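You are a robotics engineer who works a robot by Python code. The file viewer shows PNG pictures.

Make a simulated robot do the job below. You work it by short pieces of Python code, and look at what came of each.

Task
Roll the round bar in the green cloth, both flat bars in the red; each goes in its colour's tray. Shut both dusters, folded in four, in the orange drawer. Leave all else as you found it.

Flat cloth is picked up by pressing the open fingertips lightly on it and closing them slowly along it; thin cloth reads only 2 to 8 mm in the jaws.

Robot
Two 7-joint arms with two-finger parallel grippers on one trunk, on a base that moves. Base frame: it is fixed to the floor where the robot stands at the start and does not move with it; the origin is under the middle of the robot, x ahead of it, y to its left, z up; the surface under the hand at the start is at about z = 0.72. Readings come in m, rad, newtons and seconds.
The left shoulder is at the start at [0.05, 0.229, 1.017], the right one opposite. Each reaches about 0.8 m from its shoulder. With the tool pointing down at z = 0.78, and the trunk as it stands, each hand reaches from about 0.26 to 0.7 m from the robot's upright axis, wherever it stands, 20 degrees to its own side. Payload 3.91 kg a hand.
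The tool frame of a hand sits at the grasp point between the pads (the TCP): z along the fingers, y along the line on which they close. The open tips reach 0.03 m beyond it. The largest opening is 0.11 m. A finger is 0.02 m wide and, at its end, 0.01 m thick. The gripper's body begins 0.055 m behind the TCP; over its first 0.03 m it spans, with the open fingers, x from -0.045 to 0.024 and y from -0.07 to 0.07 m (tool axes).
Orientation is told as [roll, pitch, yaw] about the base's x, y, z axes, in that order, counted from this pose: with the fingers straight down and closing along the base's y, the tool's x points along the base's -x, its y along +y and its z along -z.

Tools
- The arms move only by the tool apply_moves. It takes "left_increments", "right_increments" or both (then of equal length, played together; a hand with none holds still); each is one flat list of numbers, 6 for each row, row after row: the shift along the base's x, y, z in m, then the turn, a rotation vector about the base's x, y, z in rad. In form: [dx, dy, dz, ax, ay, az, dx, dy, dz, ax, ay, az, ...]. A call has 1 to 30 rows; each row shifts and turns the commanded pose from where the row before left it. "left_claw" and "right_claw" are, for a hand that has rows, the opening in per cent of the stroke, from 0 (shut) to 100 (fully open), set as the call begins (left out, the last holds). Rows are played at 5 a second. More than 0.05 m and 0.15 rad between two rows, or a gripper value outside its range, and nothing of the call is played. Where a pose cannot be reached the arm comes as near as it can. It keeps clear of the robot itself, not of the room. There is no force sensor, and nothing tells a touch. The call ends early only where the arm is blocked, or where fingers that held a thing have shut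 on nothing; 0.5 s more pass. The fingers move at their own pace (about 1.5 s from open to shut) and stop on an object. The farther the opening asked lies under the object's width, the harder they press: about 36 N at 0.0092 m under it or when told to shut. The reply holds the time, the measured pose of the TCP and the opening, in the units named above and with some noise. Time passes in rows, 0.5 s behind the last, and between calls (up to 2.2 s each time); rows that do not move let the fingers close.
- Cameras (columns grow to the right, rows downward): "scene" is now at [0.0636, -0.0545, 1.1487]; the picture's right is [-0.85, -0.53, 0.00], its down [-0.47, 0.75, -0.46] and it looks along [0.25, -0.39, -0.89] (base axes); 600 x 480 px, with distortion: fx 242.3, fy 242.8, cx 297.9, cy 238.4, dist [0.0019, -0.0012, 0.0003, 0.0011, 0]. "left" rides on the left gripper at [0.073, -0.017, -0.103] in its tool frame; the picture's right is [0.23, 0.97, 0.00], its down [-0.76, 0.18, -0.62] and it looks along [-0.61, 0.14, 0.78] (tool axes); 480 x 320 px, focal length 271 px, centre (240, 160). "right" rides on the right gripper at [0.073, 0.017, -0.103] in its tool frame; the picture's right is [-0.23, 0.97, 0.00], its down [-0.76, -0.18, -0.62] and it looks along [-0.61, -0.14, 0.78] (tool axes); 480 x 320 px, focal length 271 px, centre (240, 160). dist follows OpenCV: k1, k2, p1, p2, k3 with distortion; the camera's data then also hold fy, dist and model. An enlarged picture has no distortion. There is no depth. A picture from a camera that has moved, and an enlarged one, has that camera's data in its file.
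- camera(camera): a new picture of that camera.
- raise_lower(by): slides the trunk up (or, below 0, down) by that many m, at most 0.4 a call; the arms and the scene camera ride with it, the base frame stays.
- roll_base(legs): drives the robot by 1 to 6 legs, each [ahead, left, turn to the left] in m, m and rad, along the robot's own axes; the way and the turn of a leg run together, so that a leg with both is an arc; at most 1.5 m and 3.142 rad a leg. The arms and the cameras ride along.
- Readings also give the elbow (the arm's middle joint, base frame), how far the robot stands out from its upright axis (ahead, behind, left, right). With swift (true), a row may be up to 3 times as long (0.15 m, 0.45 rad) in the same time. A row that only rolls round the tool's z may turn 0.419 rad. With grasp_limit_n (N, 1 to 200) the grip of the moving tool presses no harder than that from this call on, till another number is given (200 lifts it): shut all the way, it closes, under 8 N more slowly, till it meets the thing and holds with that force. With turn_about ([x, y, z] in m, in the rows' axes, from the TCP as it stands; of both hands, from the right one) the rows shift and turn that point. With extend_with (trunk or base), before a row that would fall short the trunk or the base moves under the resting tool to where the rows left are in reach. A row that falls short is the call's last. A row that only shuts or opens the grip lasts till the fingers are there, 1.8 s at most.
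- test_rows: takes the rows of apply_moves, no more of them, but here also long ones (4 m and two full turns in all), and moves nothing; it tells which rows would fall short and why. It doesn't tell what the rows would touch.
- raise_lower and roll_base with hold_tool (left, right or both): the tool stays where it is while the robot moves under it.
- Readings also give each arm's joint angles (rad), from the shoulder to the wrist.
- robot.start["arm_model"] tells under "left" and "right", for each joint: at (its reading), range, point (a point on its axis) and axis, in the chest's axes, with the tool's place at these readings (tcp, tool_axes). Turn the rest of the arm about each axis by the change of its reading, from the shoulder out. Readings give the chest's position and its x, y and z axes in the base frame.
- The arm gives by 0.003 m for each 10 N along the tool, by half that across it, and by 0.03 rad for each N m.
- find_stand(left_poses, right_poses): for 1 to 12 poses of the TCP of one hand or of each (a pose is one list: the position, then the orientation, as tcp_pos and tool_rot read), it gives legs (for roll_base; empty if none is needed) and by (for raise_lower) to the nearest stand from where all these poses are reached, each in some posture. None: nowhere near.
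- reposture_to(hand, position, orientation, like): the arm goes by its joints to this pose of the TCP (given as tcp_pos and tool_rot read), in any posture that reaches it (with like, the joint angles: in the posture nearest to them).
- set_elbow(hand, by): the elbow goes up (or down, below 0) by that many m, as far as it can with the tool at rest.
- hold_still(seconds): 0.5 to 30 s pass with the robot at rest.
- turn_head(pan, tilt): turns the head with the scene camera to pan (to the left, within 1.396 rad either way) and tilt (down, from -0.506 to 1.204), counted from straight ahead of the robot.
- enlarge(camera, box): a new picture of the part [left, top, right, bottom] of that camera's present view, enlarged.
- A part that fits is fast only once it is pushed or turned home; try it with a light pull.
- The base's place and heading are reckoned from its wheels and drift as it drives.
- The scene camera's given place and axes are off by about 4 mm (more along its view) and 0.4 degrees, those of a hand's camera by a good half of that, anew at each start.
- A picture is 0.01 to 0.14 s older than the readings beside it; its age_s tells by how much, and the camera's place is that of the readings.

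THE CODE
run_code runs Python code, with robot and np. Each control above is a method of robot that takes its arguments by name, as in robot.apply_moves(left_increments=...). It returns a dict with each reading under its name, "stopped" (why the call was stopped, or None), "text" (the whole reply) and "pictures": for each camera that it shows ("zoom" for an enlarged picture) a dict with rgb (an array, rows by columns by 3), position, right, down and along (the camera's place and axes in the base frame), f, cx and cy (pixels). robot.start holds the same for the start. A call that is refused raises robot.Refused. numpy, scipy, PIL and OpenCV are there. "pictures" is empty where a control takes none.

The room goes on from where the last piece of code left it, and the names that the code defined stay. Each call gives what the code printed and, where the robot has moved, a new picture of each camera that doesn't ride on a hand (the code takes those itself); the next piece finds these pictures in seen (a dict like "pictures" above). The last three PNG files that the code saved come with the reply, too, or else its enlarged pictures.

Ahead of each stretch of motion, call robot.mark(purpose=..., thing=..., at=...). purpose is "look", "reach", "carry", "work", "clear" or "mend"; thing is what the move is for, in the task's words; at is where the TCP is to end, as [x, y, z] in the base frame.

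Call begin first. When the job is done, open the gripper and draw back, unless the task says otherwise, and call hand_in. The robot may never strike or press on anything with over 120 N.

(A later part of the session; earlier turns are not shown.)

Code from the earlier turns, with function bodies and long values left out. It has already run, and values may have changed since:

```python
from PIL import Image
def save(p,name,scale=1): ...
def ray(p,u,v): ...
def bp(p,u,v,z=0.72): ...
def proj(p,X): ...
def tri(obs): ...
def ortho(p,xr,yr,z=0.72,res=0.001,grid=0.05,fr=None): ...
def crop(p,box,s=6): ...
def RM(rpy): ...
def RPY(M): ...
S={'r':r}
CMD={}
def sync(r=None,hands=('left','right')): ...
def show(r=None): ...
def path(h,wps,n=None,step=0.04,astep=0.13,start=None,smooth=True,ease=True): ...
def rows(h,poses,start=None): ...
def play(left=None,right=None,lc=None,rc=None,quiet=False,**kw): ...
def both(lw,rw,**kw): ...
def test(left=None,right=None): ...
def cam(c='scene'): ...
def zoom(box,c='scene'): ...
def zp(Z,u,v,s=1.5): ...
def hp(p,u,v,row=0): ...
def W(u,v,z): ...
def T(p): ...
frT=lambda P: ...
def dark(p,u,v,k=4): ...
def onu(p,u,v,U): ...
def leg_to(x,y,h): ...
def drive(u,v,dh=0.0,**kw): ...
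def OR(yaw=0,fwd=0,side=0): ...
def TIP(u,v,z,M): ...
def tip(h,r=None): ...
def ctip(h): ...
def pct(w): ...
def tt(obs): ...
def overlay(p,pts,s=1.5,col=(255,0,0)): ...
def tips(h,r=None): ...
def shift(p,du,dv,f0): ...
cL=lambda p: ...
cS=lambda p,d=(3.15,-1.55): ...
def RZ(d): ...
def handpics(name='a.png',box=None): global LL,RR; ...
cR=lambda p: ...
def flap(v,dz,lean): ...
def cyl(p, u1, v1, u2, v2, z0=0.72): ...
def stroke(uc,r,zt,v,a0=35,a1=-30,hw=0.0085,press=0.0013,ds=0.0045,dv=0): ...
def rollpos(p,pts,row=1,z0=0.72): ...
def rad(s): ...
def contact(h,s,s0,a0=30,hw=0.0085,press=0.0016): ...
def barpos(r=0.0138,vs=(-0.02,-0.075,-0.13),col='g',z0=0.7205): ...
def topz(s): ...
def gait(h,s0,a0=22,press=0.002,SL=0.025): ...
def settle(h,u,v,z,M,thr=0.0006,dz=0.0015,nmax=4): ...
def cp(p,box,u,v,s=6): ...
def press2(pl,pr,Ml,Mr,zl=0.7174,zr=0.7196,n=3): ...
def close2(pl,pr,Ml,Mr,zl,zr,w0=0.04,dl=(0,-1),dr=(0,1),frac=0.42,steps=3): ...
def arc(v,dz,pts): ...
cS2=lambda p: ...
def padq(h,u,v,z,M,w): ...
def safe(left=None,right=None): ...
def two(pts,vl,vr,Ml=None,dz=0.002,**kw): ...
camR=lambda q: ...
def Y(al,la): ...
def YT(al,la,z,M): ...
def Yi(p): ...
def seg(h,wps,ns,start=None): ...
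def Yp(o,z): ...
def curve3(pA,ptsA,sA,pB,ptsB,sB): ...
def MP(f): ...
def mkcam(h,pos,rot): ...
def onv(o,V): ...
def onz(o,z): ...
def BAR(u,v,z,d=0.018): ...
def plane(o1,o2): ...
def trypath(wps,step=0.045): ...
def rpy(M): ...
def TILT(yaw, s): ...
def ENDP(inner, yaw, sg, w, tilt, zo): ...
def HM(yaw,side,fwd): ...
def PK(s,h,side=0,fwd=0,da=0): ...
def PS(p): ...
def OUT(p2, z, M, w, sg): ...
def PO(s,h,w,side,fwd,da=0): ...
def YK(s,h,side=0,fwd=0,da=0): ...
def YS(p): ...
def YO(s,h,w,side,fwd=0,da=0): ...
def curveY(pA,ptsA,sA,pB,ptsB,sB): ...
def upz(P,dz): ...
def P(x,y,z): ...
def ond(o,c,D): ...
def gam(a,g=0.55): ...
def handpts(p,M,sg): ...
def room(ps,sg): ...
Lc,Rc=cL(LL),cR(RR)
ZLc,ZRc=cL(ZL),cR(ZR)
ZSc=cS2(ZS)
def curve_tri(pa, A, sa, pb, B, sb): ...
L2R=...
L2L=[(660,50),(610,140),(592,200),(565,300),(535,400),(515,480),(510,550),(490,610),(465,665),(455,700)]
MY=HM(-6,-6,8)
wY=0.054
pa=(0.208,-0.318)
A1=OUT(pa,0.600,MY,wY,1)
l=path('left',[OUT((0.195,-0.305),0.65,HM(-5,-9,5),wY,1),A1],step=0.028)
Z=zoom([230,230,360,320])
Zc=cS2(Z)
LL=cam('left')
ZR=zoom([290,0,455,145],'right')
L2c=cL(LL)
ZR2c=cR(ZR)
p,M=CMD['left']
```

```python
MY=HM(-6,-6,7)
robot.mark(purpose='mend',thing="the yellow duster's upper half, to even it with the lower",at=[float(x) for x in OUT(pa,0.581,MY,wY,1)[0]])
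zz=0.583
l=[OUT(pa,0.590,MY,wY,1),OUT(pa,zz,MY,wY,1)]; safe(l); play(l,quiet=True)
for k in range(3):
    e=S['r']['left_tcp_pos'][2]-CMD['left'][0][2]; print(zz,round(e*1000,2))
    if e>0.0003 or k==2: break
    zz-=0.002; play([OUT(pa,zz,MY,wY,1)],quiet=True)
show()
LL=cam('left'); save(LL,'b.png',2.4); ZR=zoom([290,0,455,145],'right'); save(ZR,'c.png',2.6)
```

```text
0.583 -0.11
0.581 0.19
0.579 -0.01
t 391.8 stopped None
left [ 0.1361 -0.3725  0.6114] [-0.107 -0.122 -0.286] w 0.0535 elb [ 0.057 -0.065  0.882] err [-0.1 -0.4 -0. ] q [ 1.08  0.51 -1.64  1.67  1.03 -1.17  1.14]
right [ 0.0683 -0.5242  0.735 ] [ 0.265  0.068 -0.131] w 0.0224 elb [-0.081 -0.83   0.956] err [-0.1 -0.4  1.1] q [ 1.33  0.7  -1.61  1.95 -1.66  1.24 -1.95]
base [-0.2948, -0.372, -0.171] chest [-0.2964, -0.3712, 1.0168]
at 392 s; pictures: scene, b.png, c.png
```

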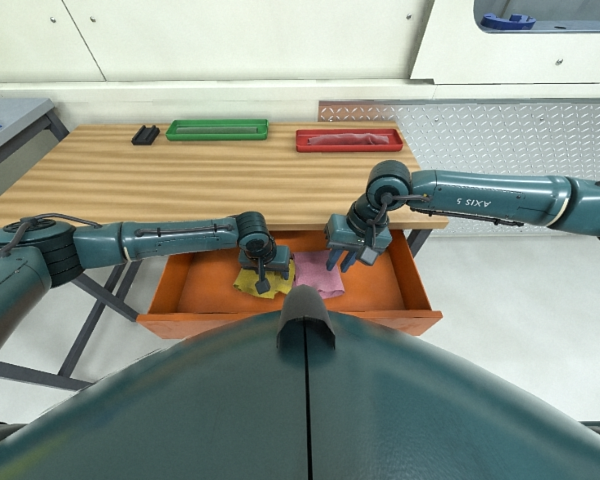

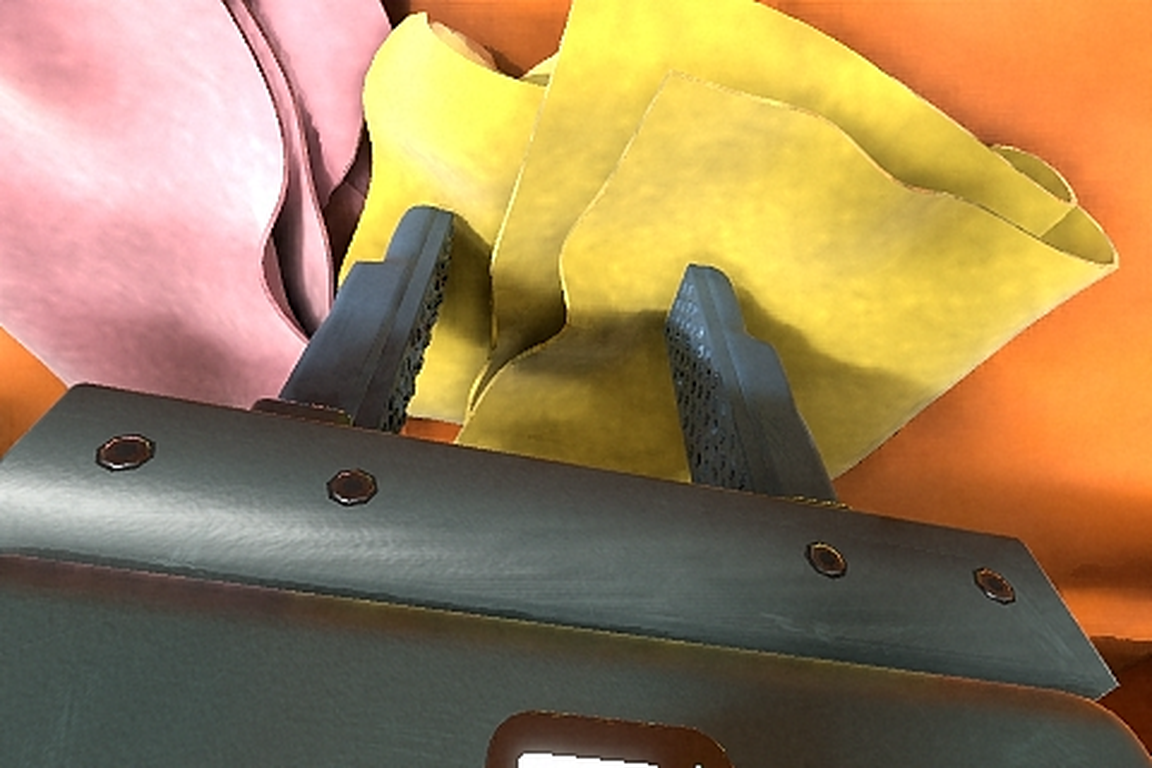

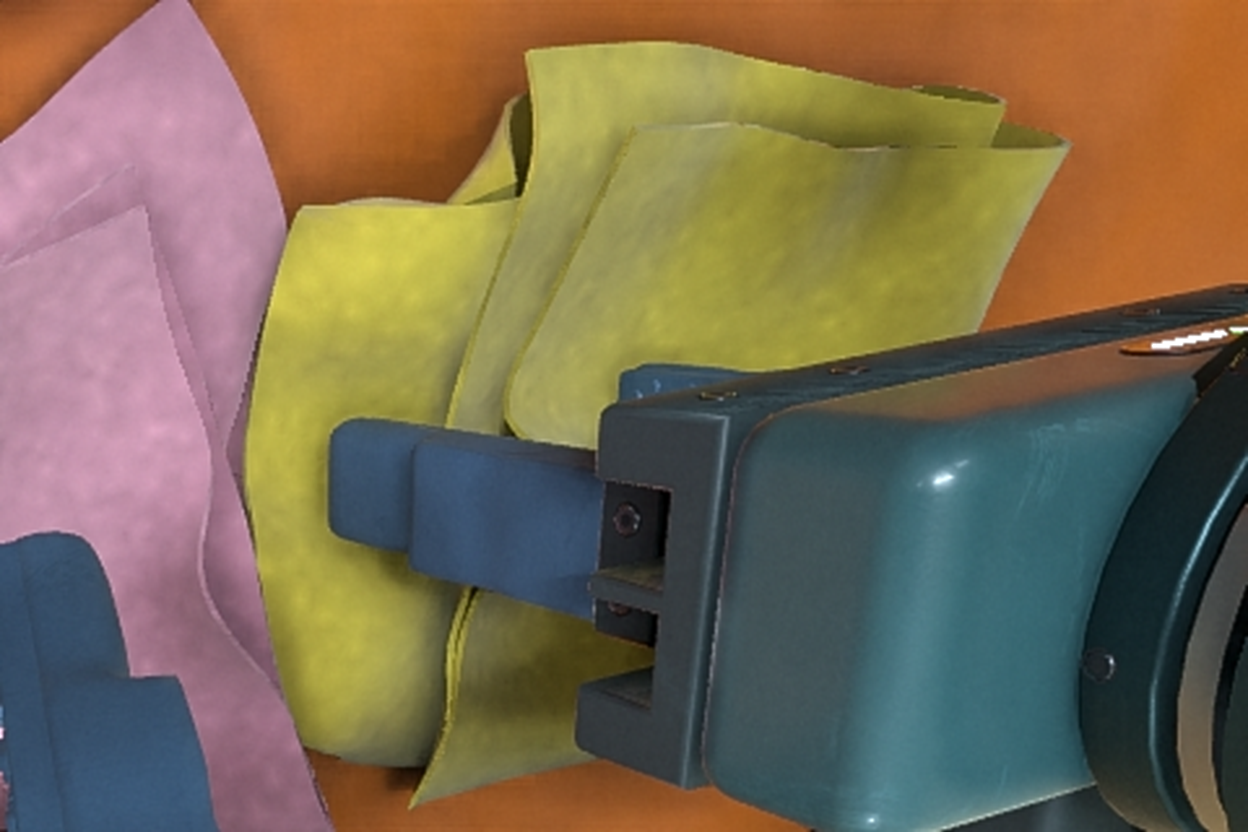

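```python
MY=HM(-6,-9,7)
play([OUT(pa,0.576,MY,wY,1)],quiet=True)
print('err',round((S['r']['left_tcp_pos'][2]-CMD['left'][0][2])*1000,2))
pc=(0.2065,-0.334)
E=OUT(pc,0.578,MY,0.004,1)
l=seg('left',[E],[4])+[E]
l+=seg('left',[OUT((0.2065,-0.337),0.596,HM(-6,-6,7),0.004,1)],[3],start=E)
safe(l); print(room(l,1))
play(l,lc=0)
LL=cam('left'); save(LL,'b.png',2.4); ZR=zoom([290,0,455,145],'right'); save(ZR,'c.png',2.6)
Z=zoom([230,230,360,320]); Zc=cS2(Z); save(Z,'a.png',2.0)
```

```text
err 1.3
[0.023 0.014 0.141 0.075]
t 394.8 stopped None
left [ 0.1389 -0.3678  0.6255] [-0.101 -0.122 -0.288] w 0.0046 elb [ 0.06  -0.059  0.892] err [ 0.3 -1.  -0.3] q [ 1.11  0.53 -1.64  1.71  1.05 -1.19  1.15]
right [ 0.0683 -0.5242  0.735 ] [ 0.265  0.068 -0.131] w 0.0224 elb [-0.081 -0.83   0.956] err [-0.1 -0.4  1.1] q [ 1.33  0.7  -1.61  1.95 -1.66  1.24 -1.95]
base [-0.2948, -0.372, -0.171] chest [-0.2964, -0.3711, 1.0171]
at 395 s; pictures: scene, b.png, c.png, a.png
```

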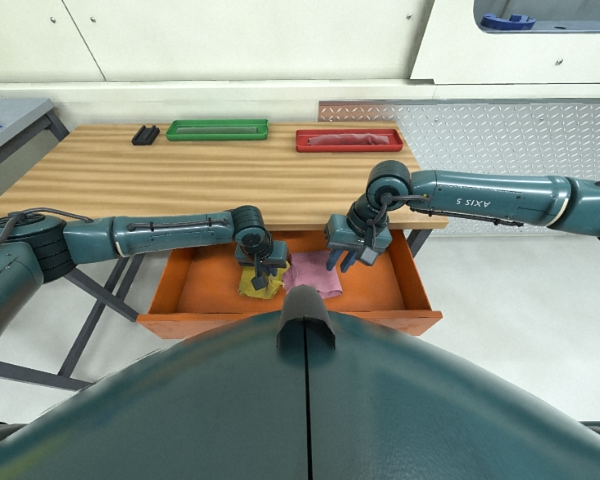

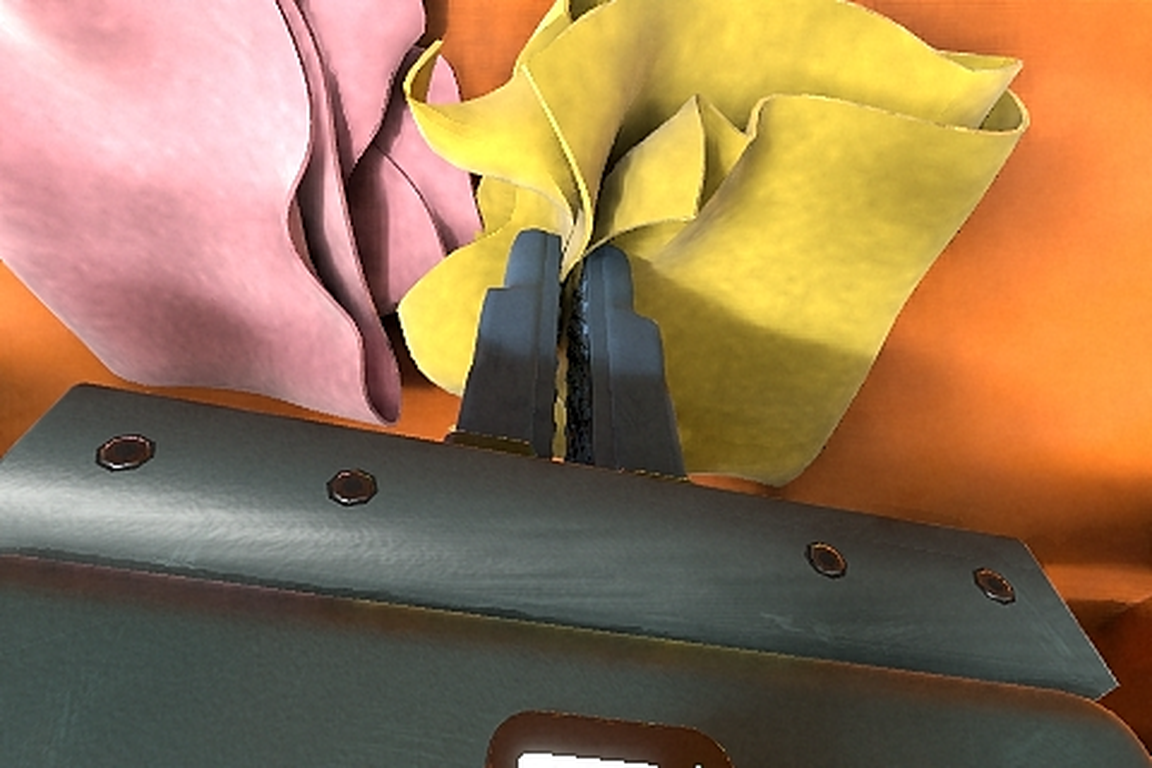

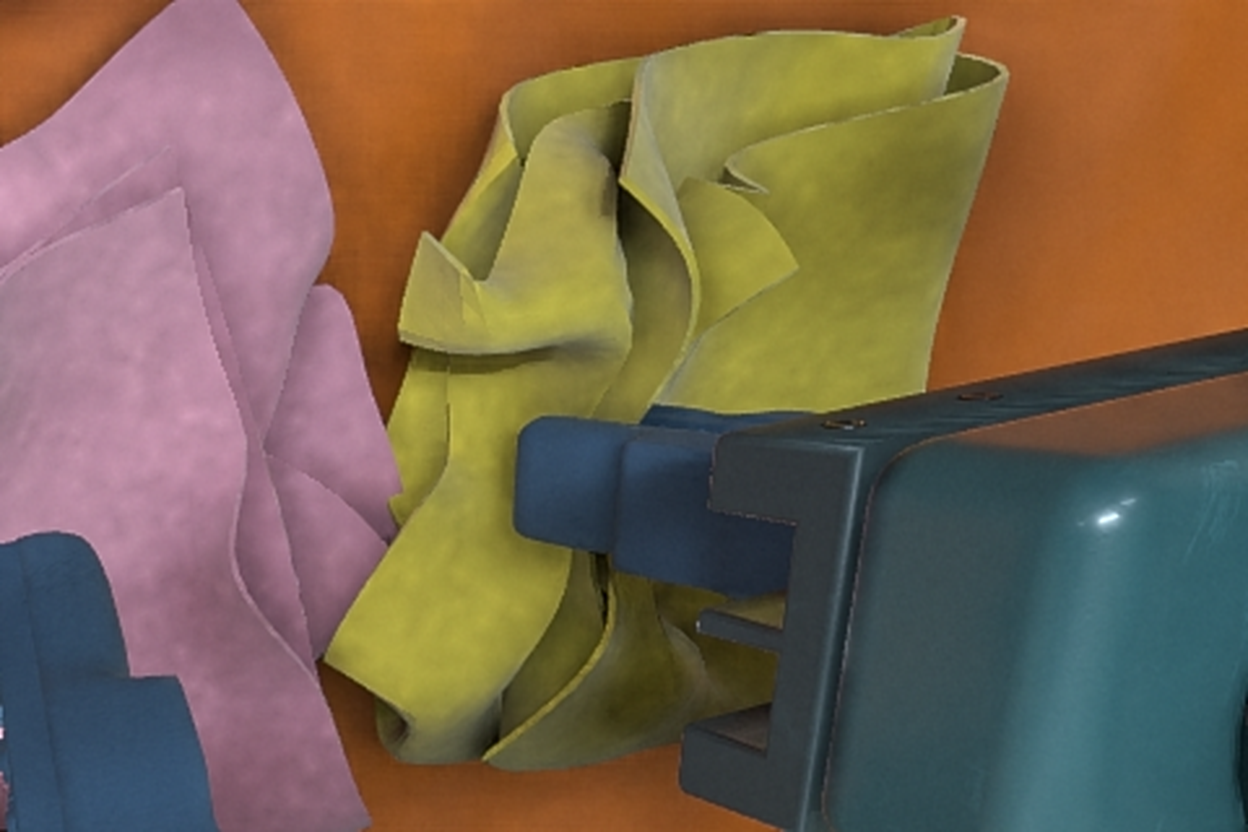

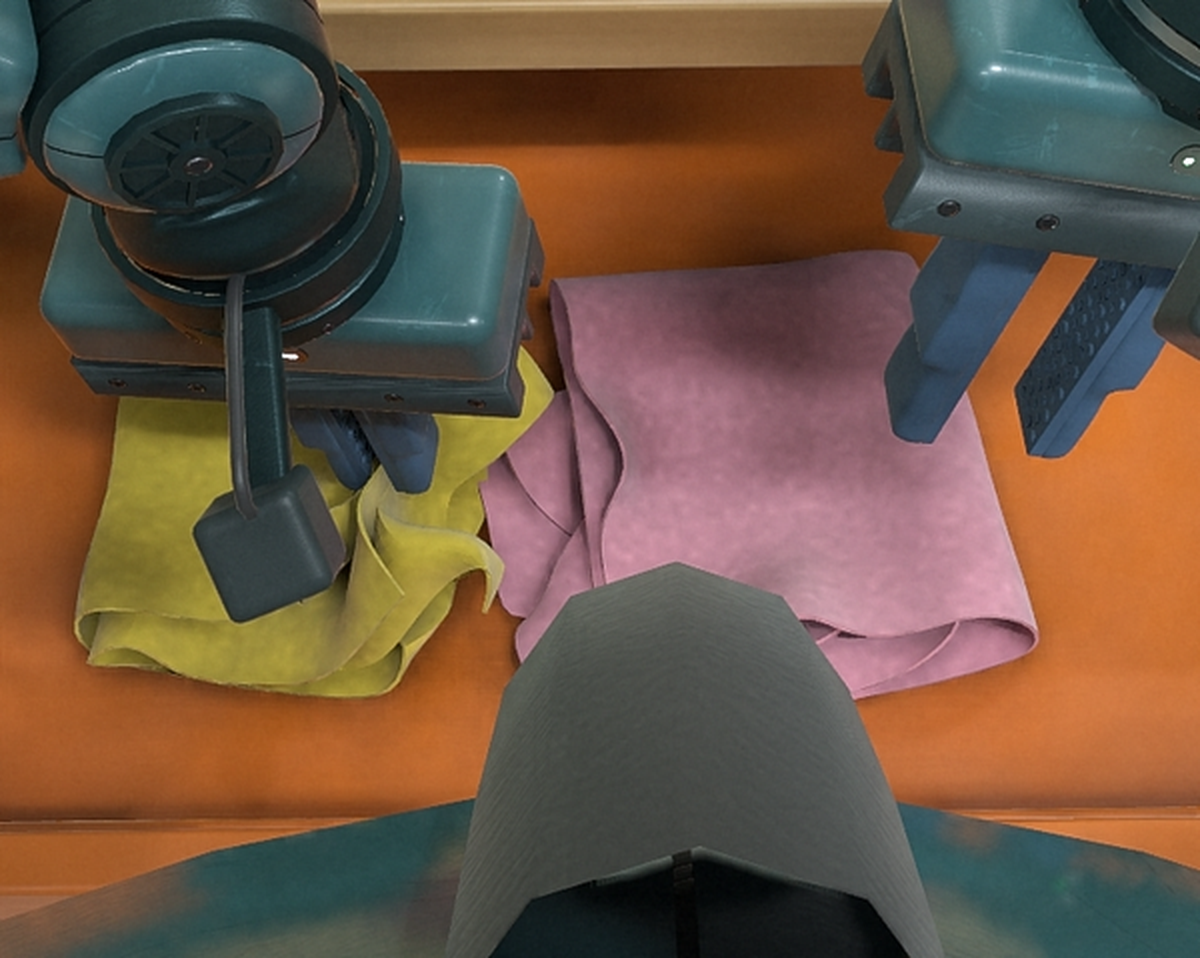

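```python
robot.mark(purpose='mend',thing="the yellow duster's upper half: let the third layer out of the pinch",at=[float(x) for x in OUT((0.2065,-0.337),0.578,HM(-6,-16,7),0.024,1)[0]])
M1=HM(-6,-14,7); M2=HM(-6,-18,7); pc=(0.208,-0.338)
l=seg('left',[OUT(pc,0.580,M1,0.0046,1)],[3])
l2=seg('left',[OUT(pc,0.5805,M2,0.026,1)],[2],start=l[-1]); l2+=[l2[-1]]
print(room(l+l2,1)); safe(l+l2)
play(l,quiet=True); print('err',round((S['r']['left_tcp_pos'][2]-CMD['left'][0][2])*1000,2))
play(l2,lc=pct(0.026))
LL=cam('left'); save(LL,'b.png',2.4); ZR=zoom([290,0,455,145],'right'); save(ZR,'c.png',2.6)
Z=zoom([230,230,360,320]); Zc=cS2(Z); save(Z,'a.png',2.0)
```

```text
[0.021 0.017 0.136 0.067]
err 0.86
t 396.8 stopped None
left [ 0.1387 -0.3723  0.6128] [-0.313 -0.119 -0.284] w 0.0257 elb [ 0.044 -0.037  0.879] err [ 0.3 -0.3 -0. ] q [ 1.03  0.6  -1.58  1.67  1.15 -0.98  0.98]
right [ 0.0683 -0.5242  0.735 ] [ 0.265  0.068 -0.131] w 0.0224 elb [-0.081 -0.83   0.956] err [-0.1 -0.4  1.1] q [ 1.33  0.7  -1.61  1.95 -1.66  1.24 -1.95]
base [-0.2948, -0.372, -0.171] chest [-0.2964, -0.3712, 1.0171]
at 397 s; pictures: scene, b.png, c.png, a.png
```

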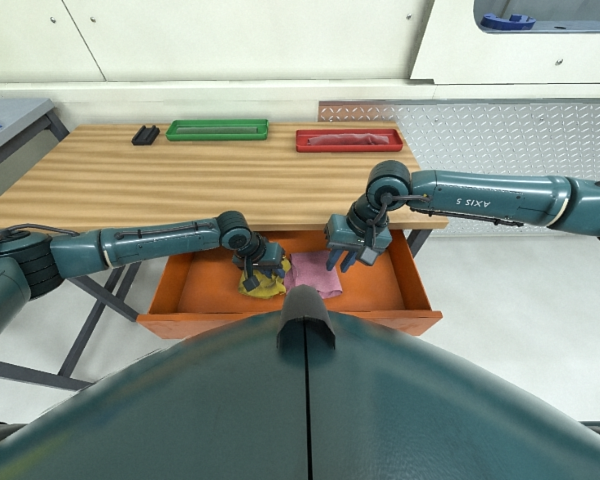

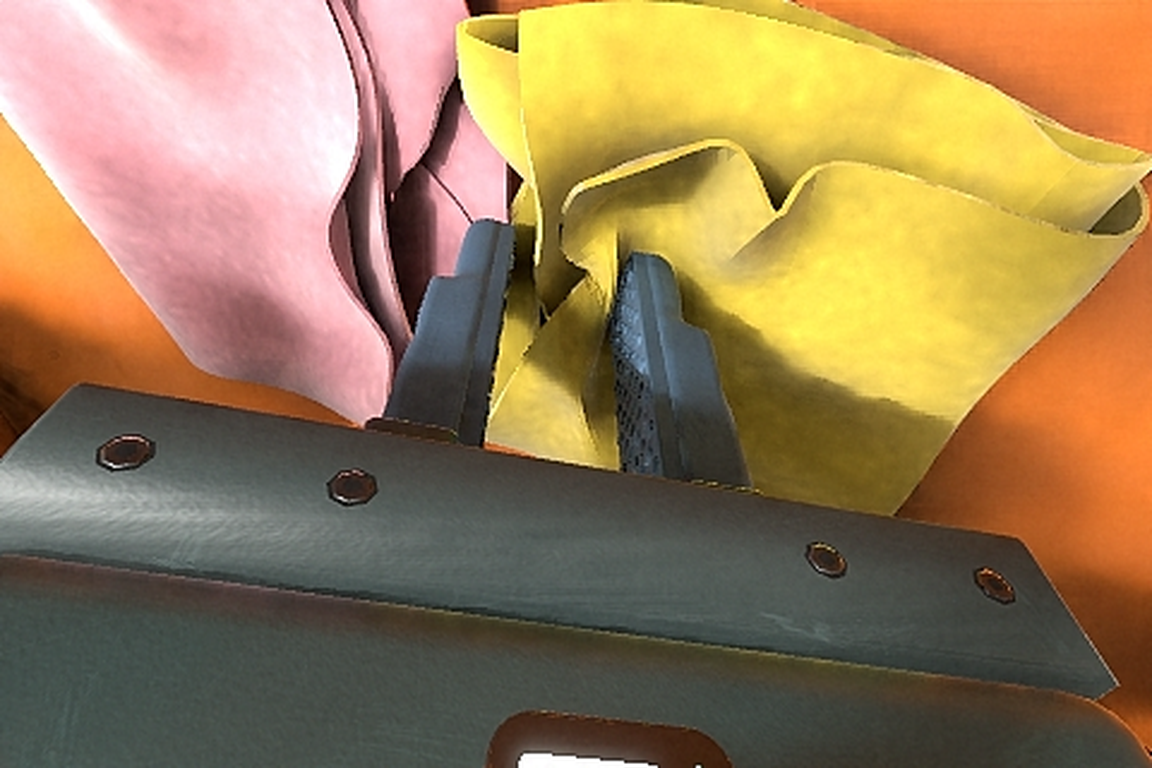

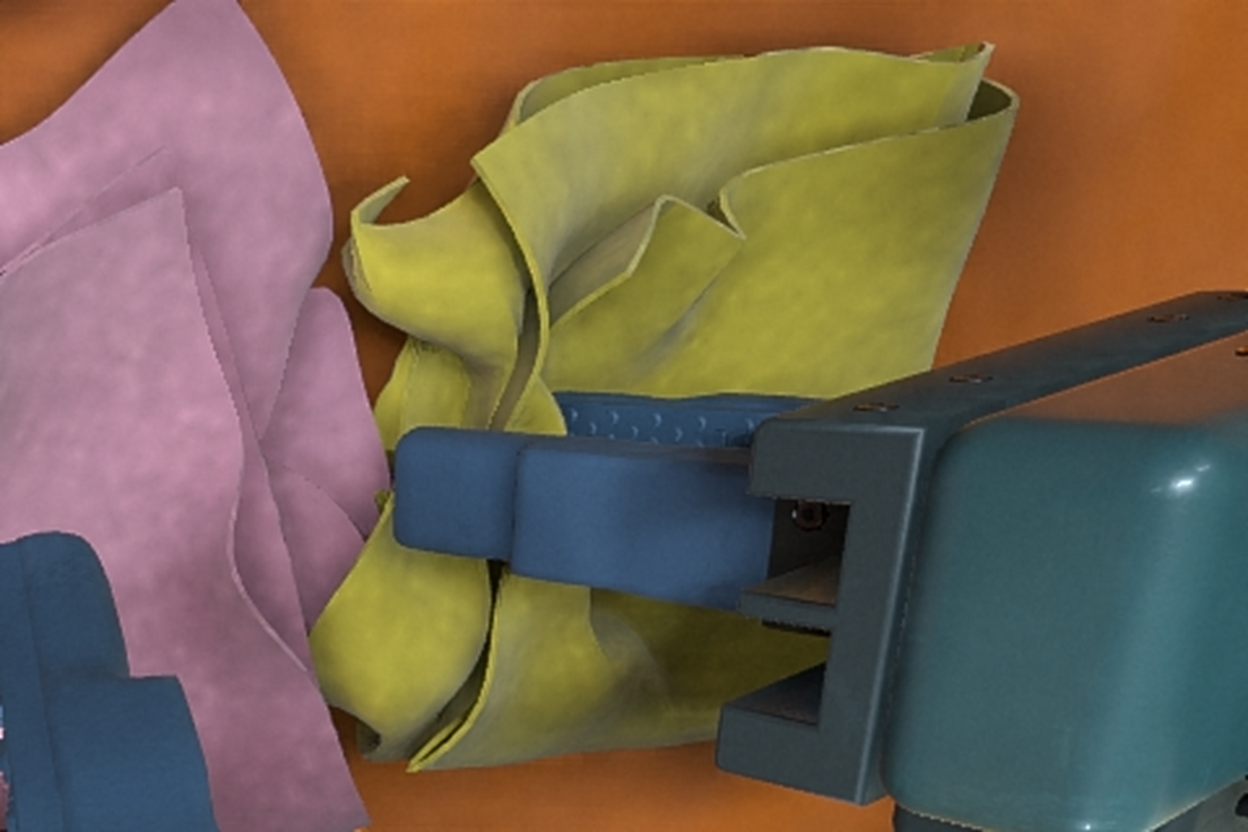

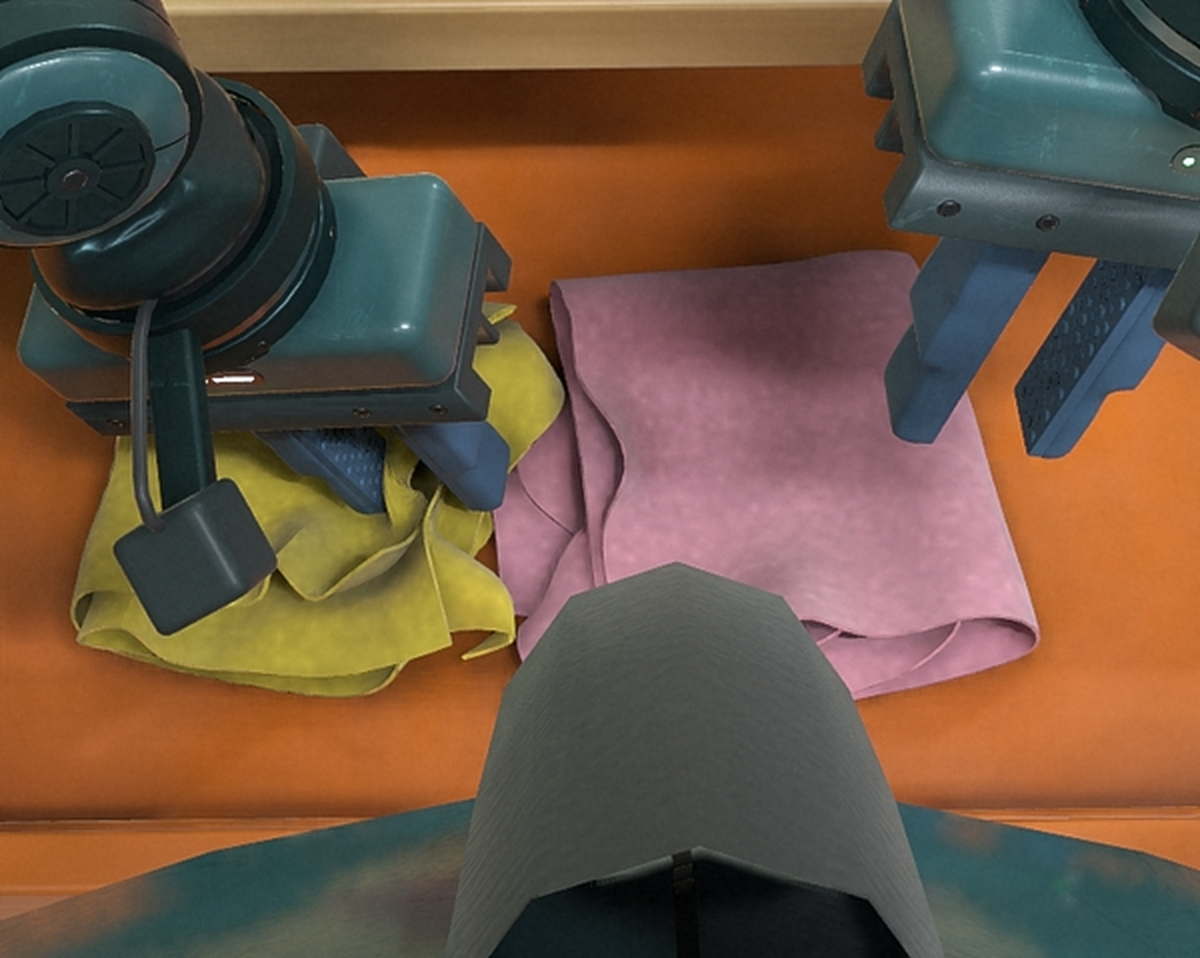

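```python
l=seg('left',[OUT((0.208,-0.342),0.592,M2,0.03,1),OUT((0.203,-0.342),0.62,HM(-5,-16,6),0.03,1),TIP(0.165,-0.295,0.705,HM(-3,-15,-3))],[2,2,5])
print(room(l,1)); safe(l)
robot.mark(purpose='clear',thing='the yellow duster in the orange drawer',at=[float(x) for x in l[-1][0]])
play(l,lc=pct(0.03))
ZL=zoom([110,0,320,150],'left'); save(ZL,'b.png',2.6); ZR=zoom([290,0,455,145],'right'); save(ZR,'c.png',2.6)
Z=zoom([230,230,360,320]); Zc=cS2(Z); save(Z,'a.png',2.0)
```

```text
[0.021 0.018 0.14  0.072]
t 399.0 stopped None
left [ 0.1114 -0.3126  0.7335] [-0.262  0.049 -0.234] w 0.0297 elb [0.039 0.018 0.94 ] err [-0.5  0.3 -0.4] q [ 1.22  0.82 -1.48  1.97  1.45 -1.31  1.07]
right [ 0.0683 -0.5243  0.7349] [ 0.265  0.07  -0.131] w 0.0224 elb [-0.081 -0.83   0.956] err [-0.1 -0.5  1. ] q [ 1.33  0.7  -1.61  1.95 -1.66  1.24 -1.95]
base [-0.2948, -0.372, -0.171] chest [-0.2967, -0.3711, 1.0169]
at 399 s; pictures: scene, b.png, c.png, a.png
```

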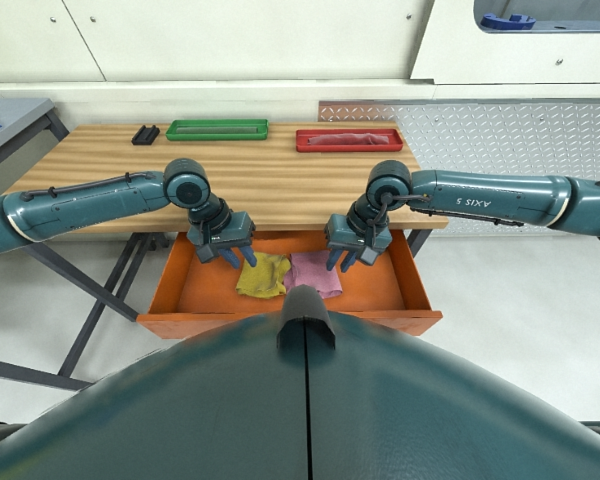

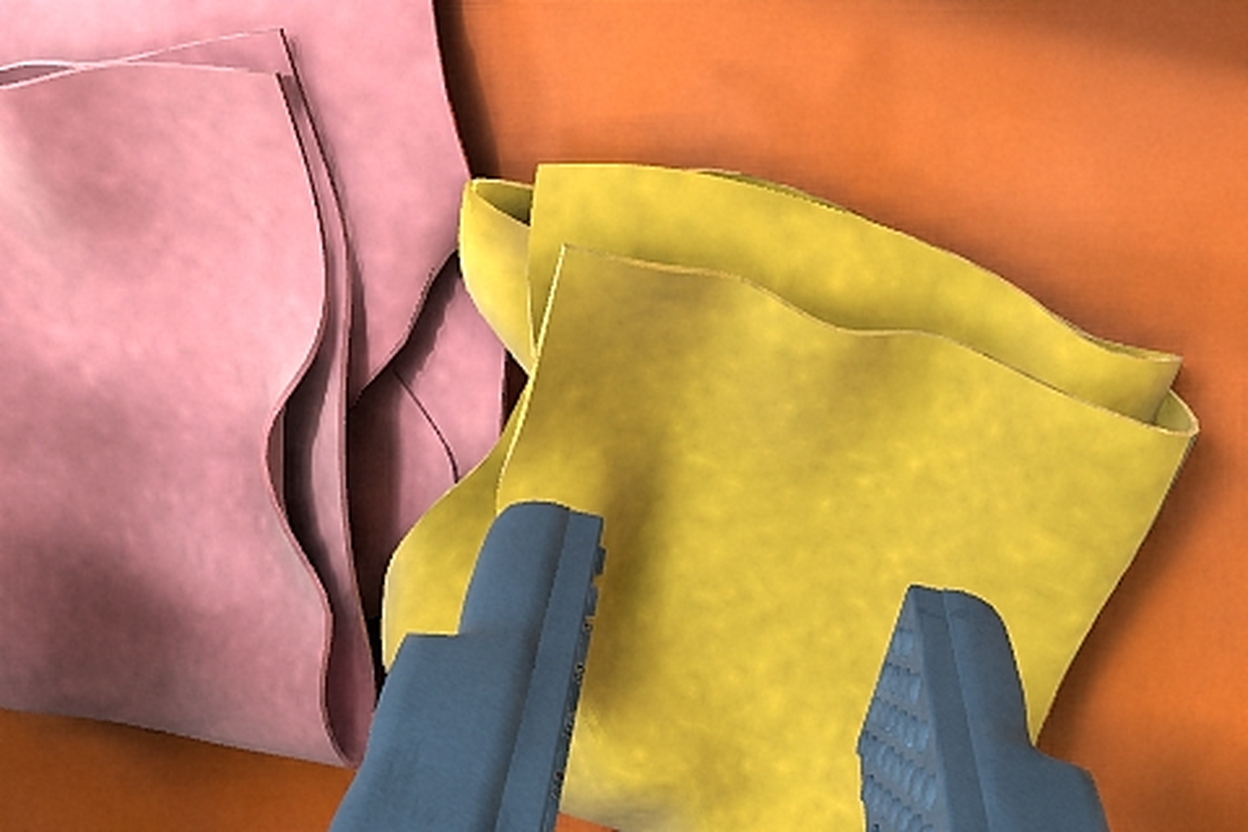

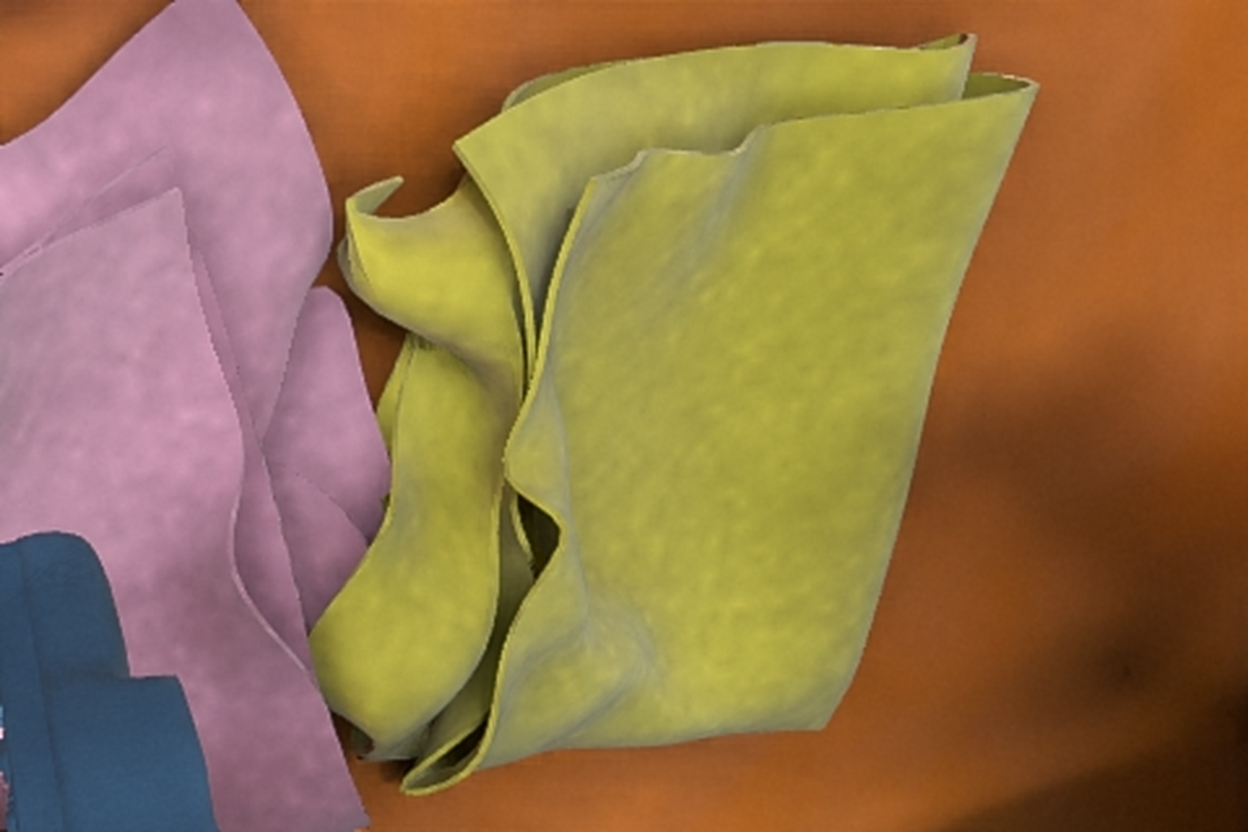

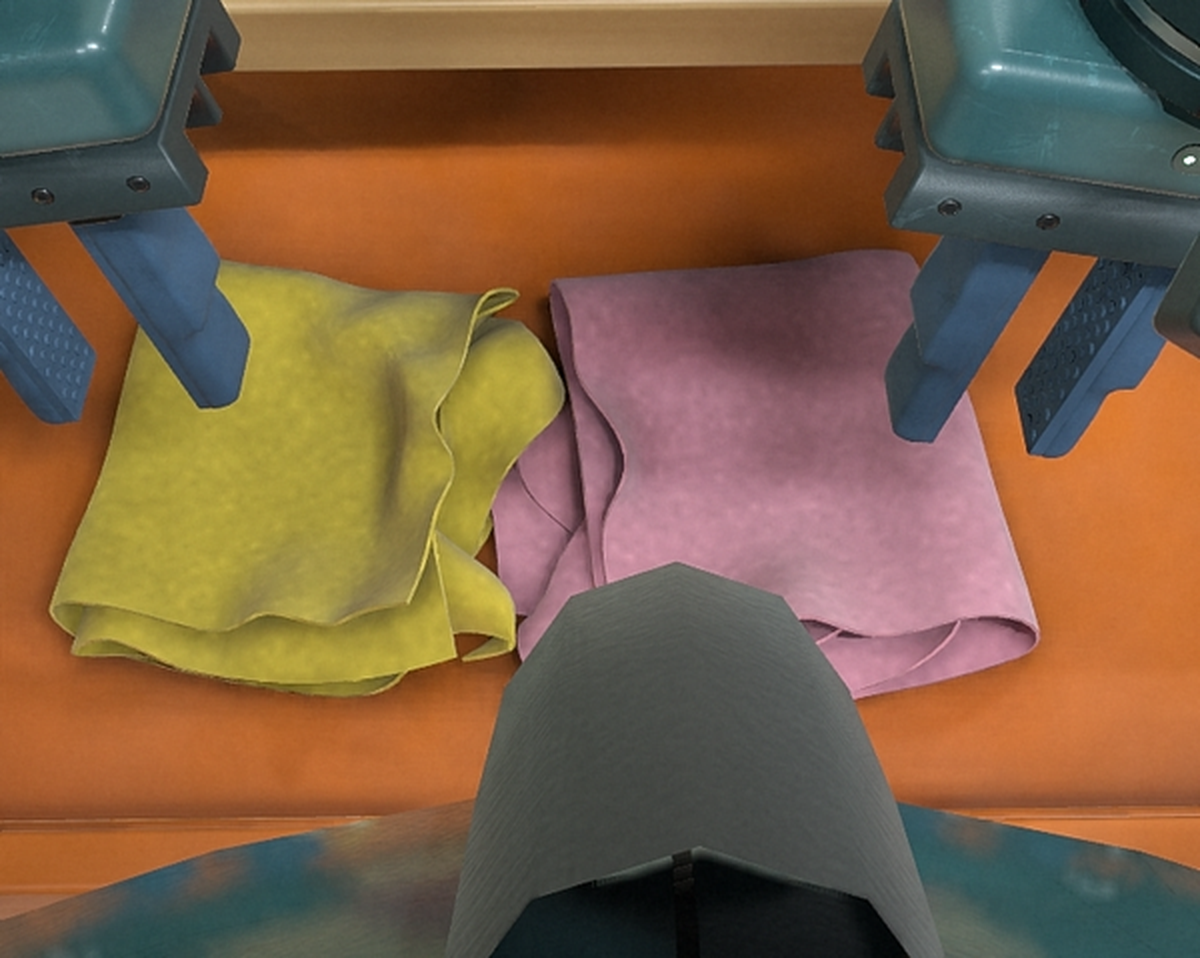

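```python
ZLc,ZRc=cL(ZL),cR(ZR)
pts={'Y L1 corner':[zp(Zc,411,601,2),zp(ZLc,565,244,2.6),zp(ZRc,590,178,2.6)],
'Y L2 corner':[zp(Zc,456,657,2),zp(ZLc,538,165,2.6),zp(ZRc,454,146,2.6)],
'Y L3 corner':[zp(Zc,464,659,2),zp(ZRc,402,178,2.6)],
'Y L3 curl':[zp(Zc,514,638,2),zp(ZLc,470,180,2.6),zp(ZRc,347,203,2.6)],
'Y near fold':[zp(Zc,50,608,2),zp(ZLc,1198,430,2.6),zp(ZRc,1038,86,2.6)],
'Y inner near fold':[zp(Zc,72,654,2),zp(ZLc,1183,357,2.6),zp(ZRc,975,36,2.6)],
'Y far inner top':[zp(Zc,518,293,2),zp(ZRc,402,790,2.6)],
'Y L1 apex':[zp(Zc,436,420,2),zp(ZRc,560,525,2.6)],
'Y L1 dip':[zp(Zc,453,465,2),zp(ZRc,505,462,2.6)]}
for k,v in pts.items(): print(k,tt(v))
Rc=cR(cam('right'))
ims=[ortho(p,(0.09,0.33),(-0.56,-0.21),0.58,0.0004,0.05,fr=frT) for p in (Zc,Rc)]
for im,n in zip(ims,'ab'): Image.fromarray(im).save(n+'.png')
```

```text
Y L1 corner (array([ 0.1584, -0.3509,  0.6043]), array([1.2, 2. , 0.8]))
Y L2 corner (array([ 0.1521, -0.3629,  0.5847]), array([0.8, 1.8, 1.4]))
Y L3 corner (array([ 0.1603, -0.363 ,  0.5671]), array([0.1, 0.1]))
Y L3 curl (array([ 0.1594, -0.3781,  0.5772]), array([2.5, 2.6, 0.9]))
Y near fold (array([ 0.167 , -0.2469,  0.5834]), array([0.4, 2.9, 2.7]))
Y inner near fold (array([ 0.1583, -0.2524,  0.5732]), array([0.2, 2.3, 2.5]))
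Y far inner top (array([ 0.2765, -0.374 ,  0.5828]), array([0.3, 0.3]))
Y L1 apex (array([ 0.2169, -0.354 ,  0.6045]), array([0.1, 0.1]))
Y L1 dip (array([ 0.2068, -0.359 ,  0.5952]), array([0.6, 0.6]))
at 399 s; pictures: a.png, b.png
```

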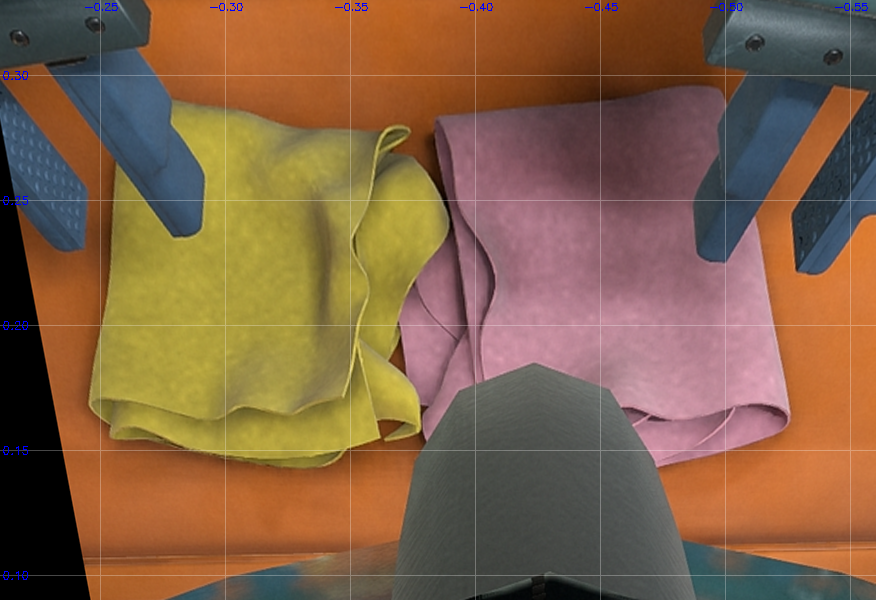

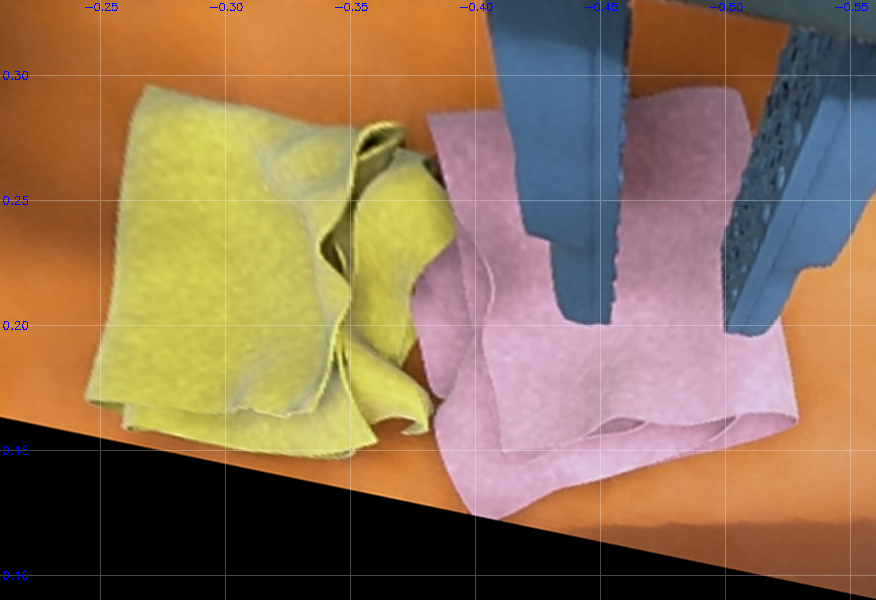

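```python
MS=HM(0,25,6)
r_=path('right',[TIP(0.19,-0.40,0.668,HM(1,22,2)),TIP(0.206,-0.325,0.625,MS),TIP(0.208,-0.313,0.590,MS)],step=0.03)
r_+=[TIP(0.208,-0.313,0.583,MS)]
l=path('left',[TIP(0.16,-0.225,0.73,HM(-3,-22,-3))],n=5)
l=l+[l[-1]]*(len(r_)-len(l))
stroke=seg('right',[TIP(0.208,-0.345,0.583,MS),TIP(0.208,-0.356,0.592,MS)],[5,2],start=r_[-1])
print(len(r_),room(r_+stroke,-1),room(l,1))
print(test(l+[l[-1]]*len(stroke),r_+stroke))
assert min(room(r_+stroke,-1).min(),room(l,1).min())>0.012
safe(l,r_)
robot.mark(purpose='mend',thing='the yellow duster: smooth its upper half flat',at=[float(x) for x in r_[-1][0]])
play(l,r_,rc=pct(0.003))
ZL=zoom([90,0,330,160],'left'); save(ZL,'b.png',2.6); RR=cam('right'); save(RR,'c.png',2.4)
Z=zoom([230,230,360,320]); Zc=cS2(Z); save(Z,'a.png',2.0)
```

```text
10 [0.03  0.02  0.143 0.055] [0.072 0.119 0.111 0.196]
every row is in reach
t 401.5 stopped None
left [ 0.1209 -0.2405  0.758 ] [-0.382  0.051 -0.237] w 0.0297 elb [-0.012  0.08   0.963] err [ 0.4 -0.8  0.2] q [ 1.22  1.09 -1.42  2.    1.66 -1.24  0.79]
right [ 0.1419 -0.3574  0.6115] [ 0.436 -0.105 -0.183] w 0.0026 elb [-0.025 -0.687  0.87 ] err [-0.7  0.1  1.5] q [ 1.09  0.18 -1.7   1.4  -2.01  0.86 -1.84]
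base [-0.2948, -0.372, -0.171] chest [-0.2967, -0.3711, 1.0164]
at 401 s; pictures: scene, b.png, c.png, a.png
```

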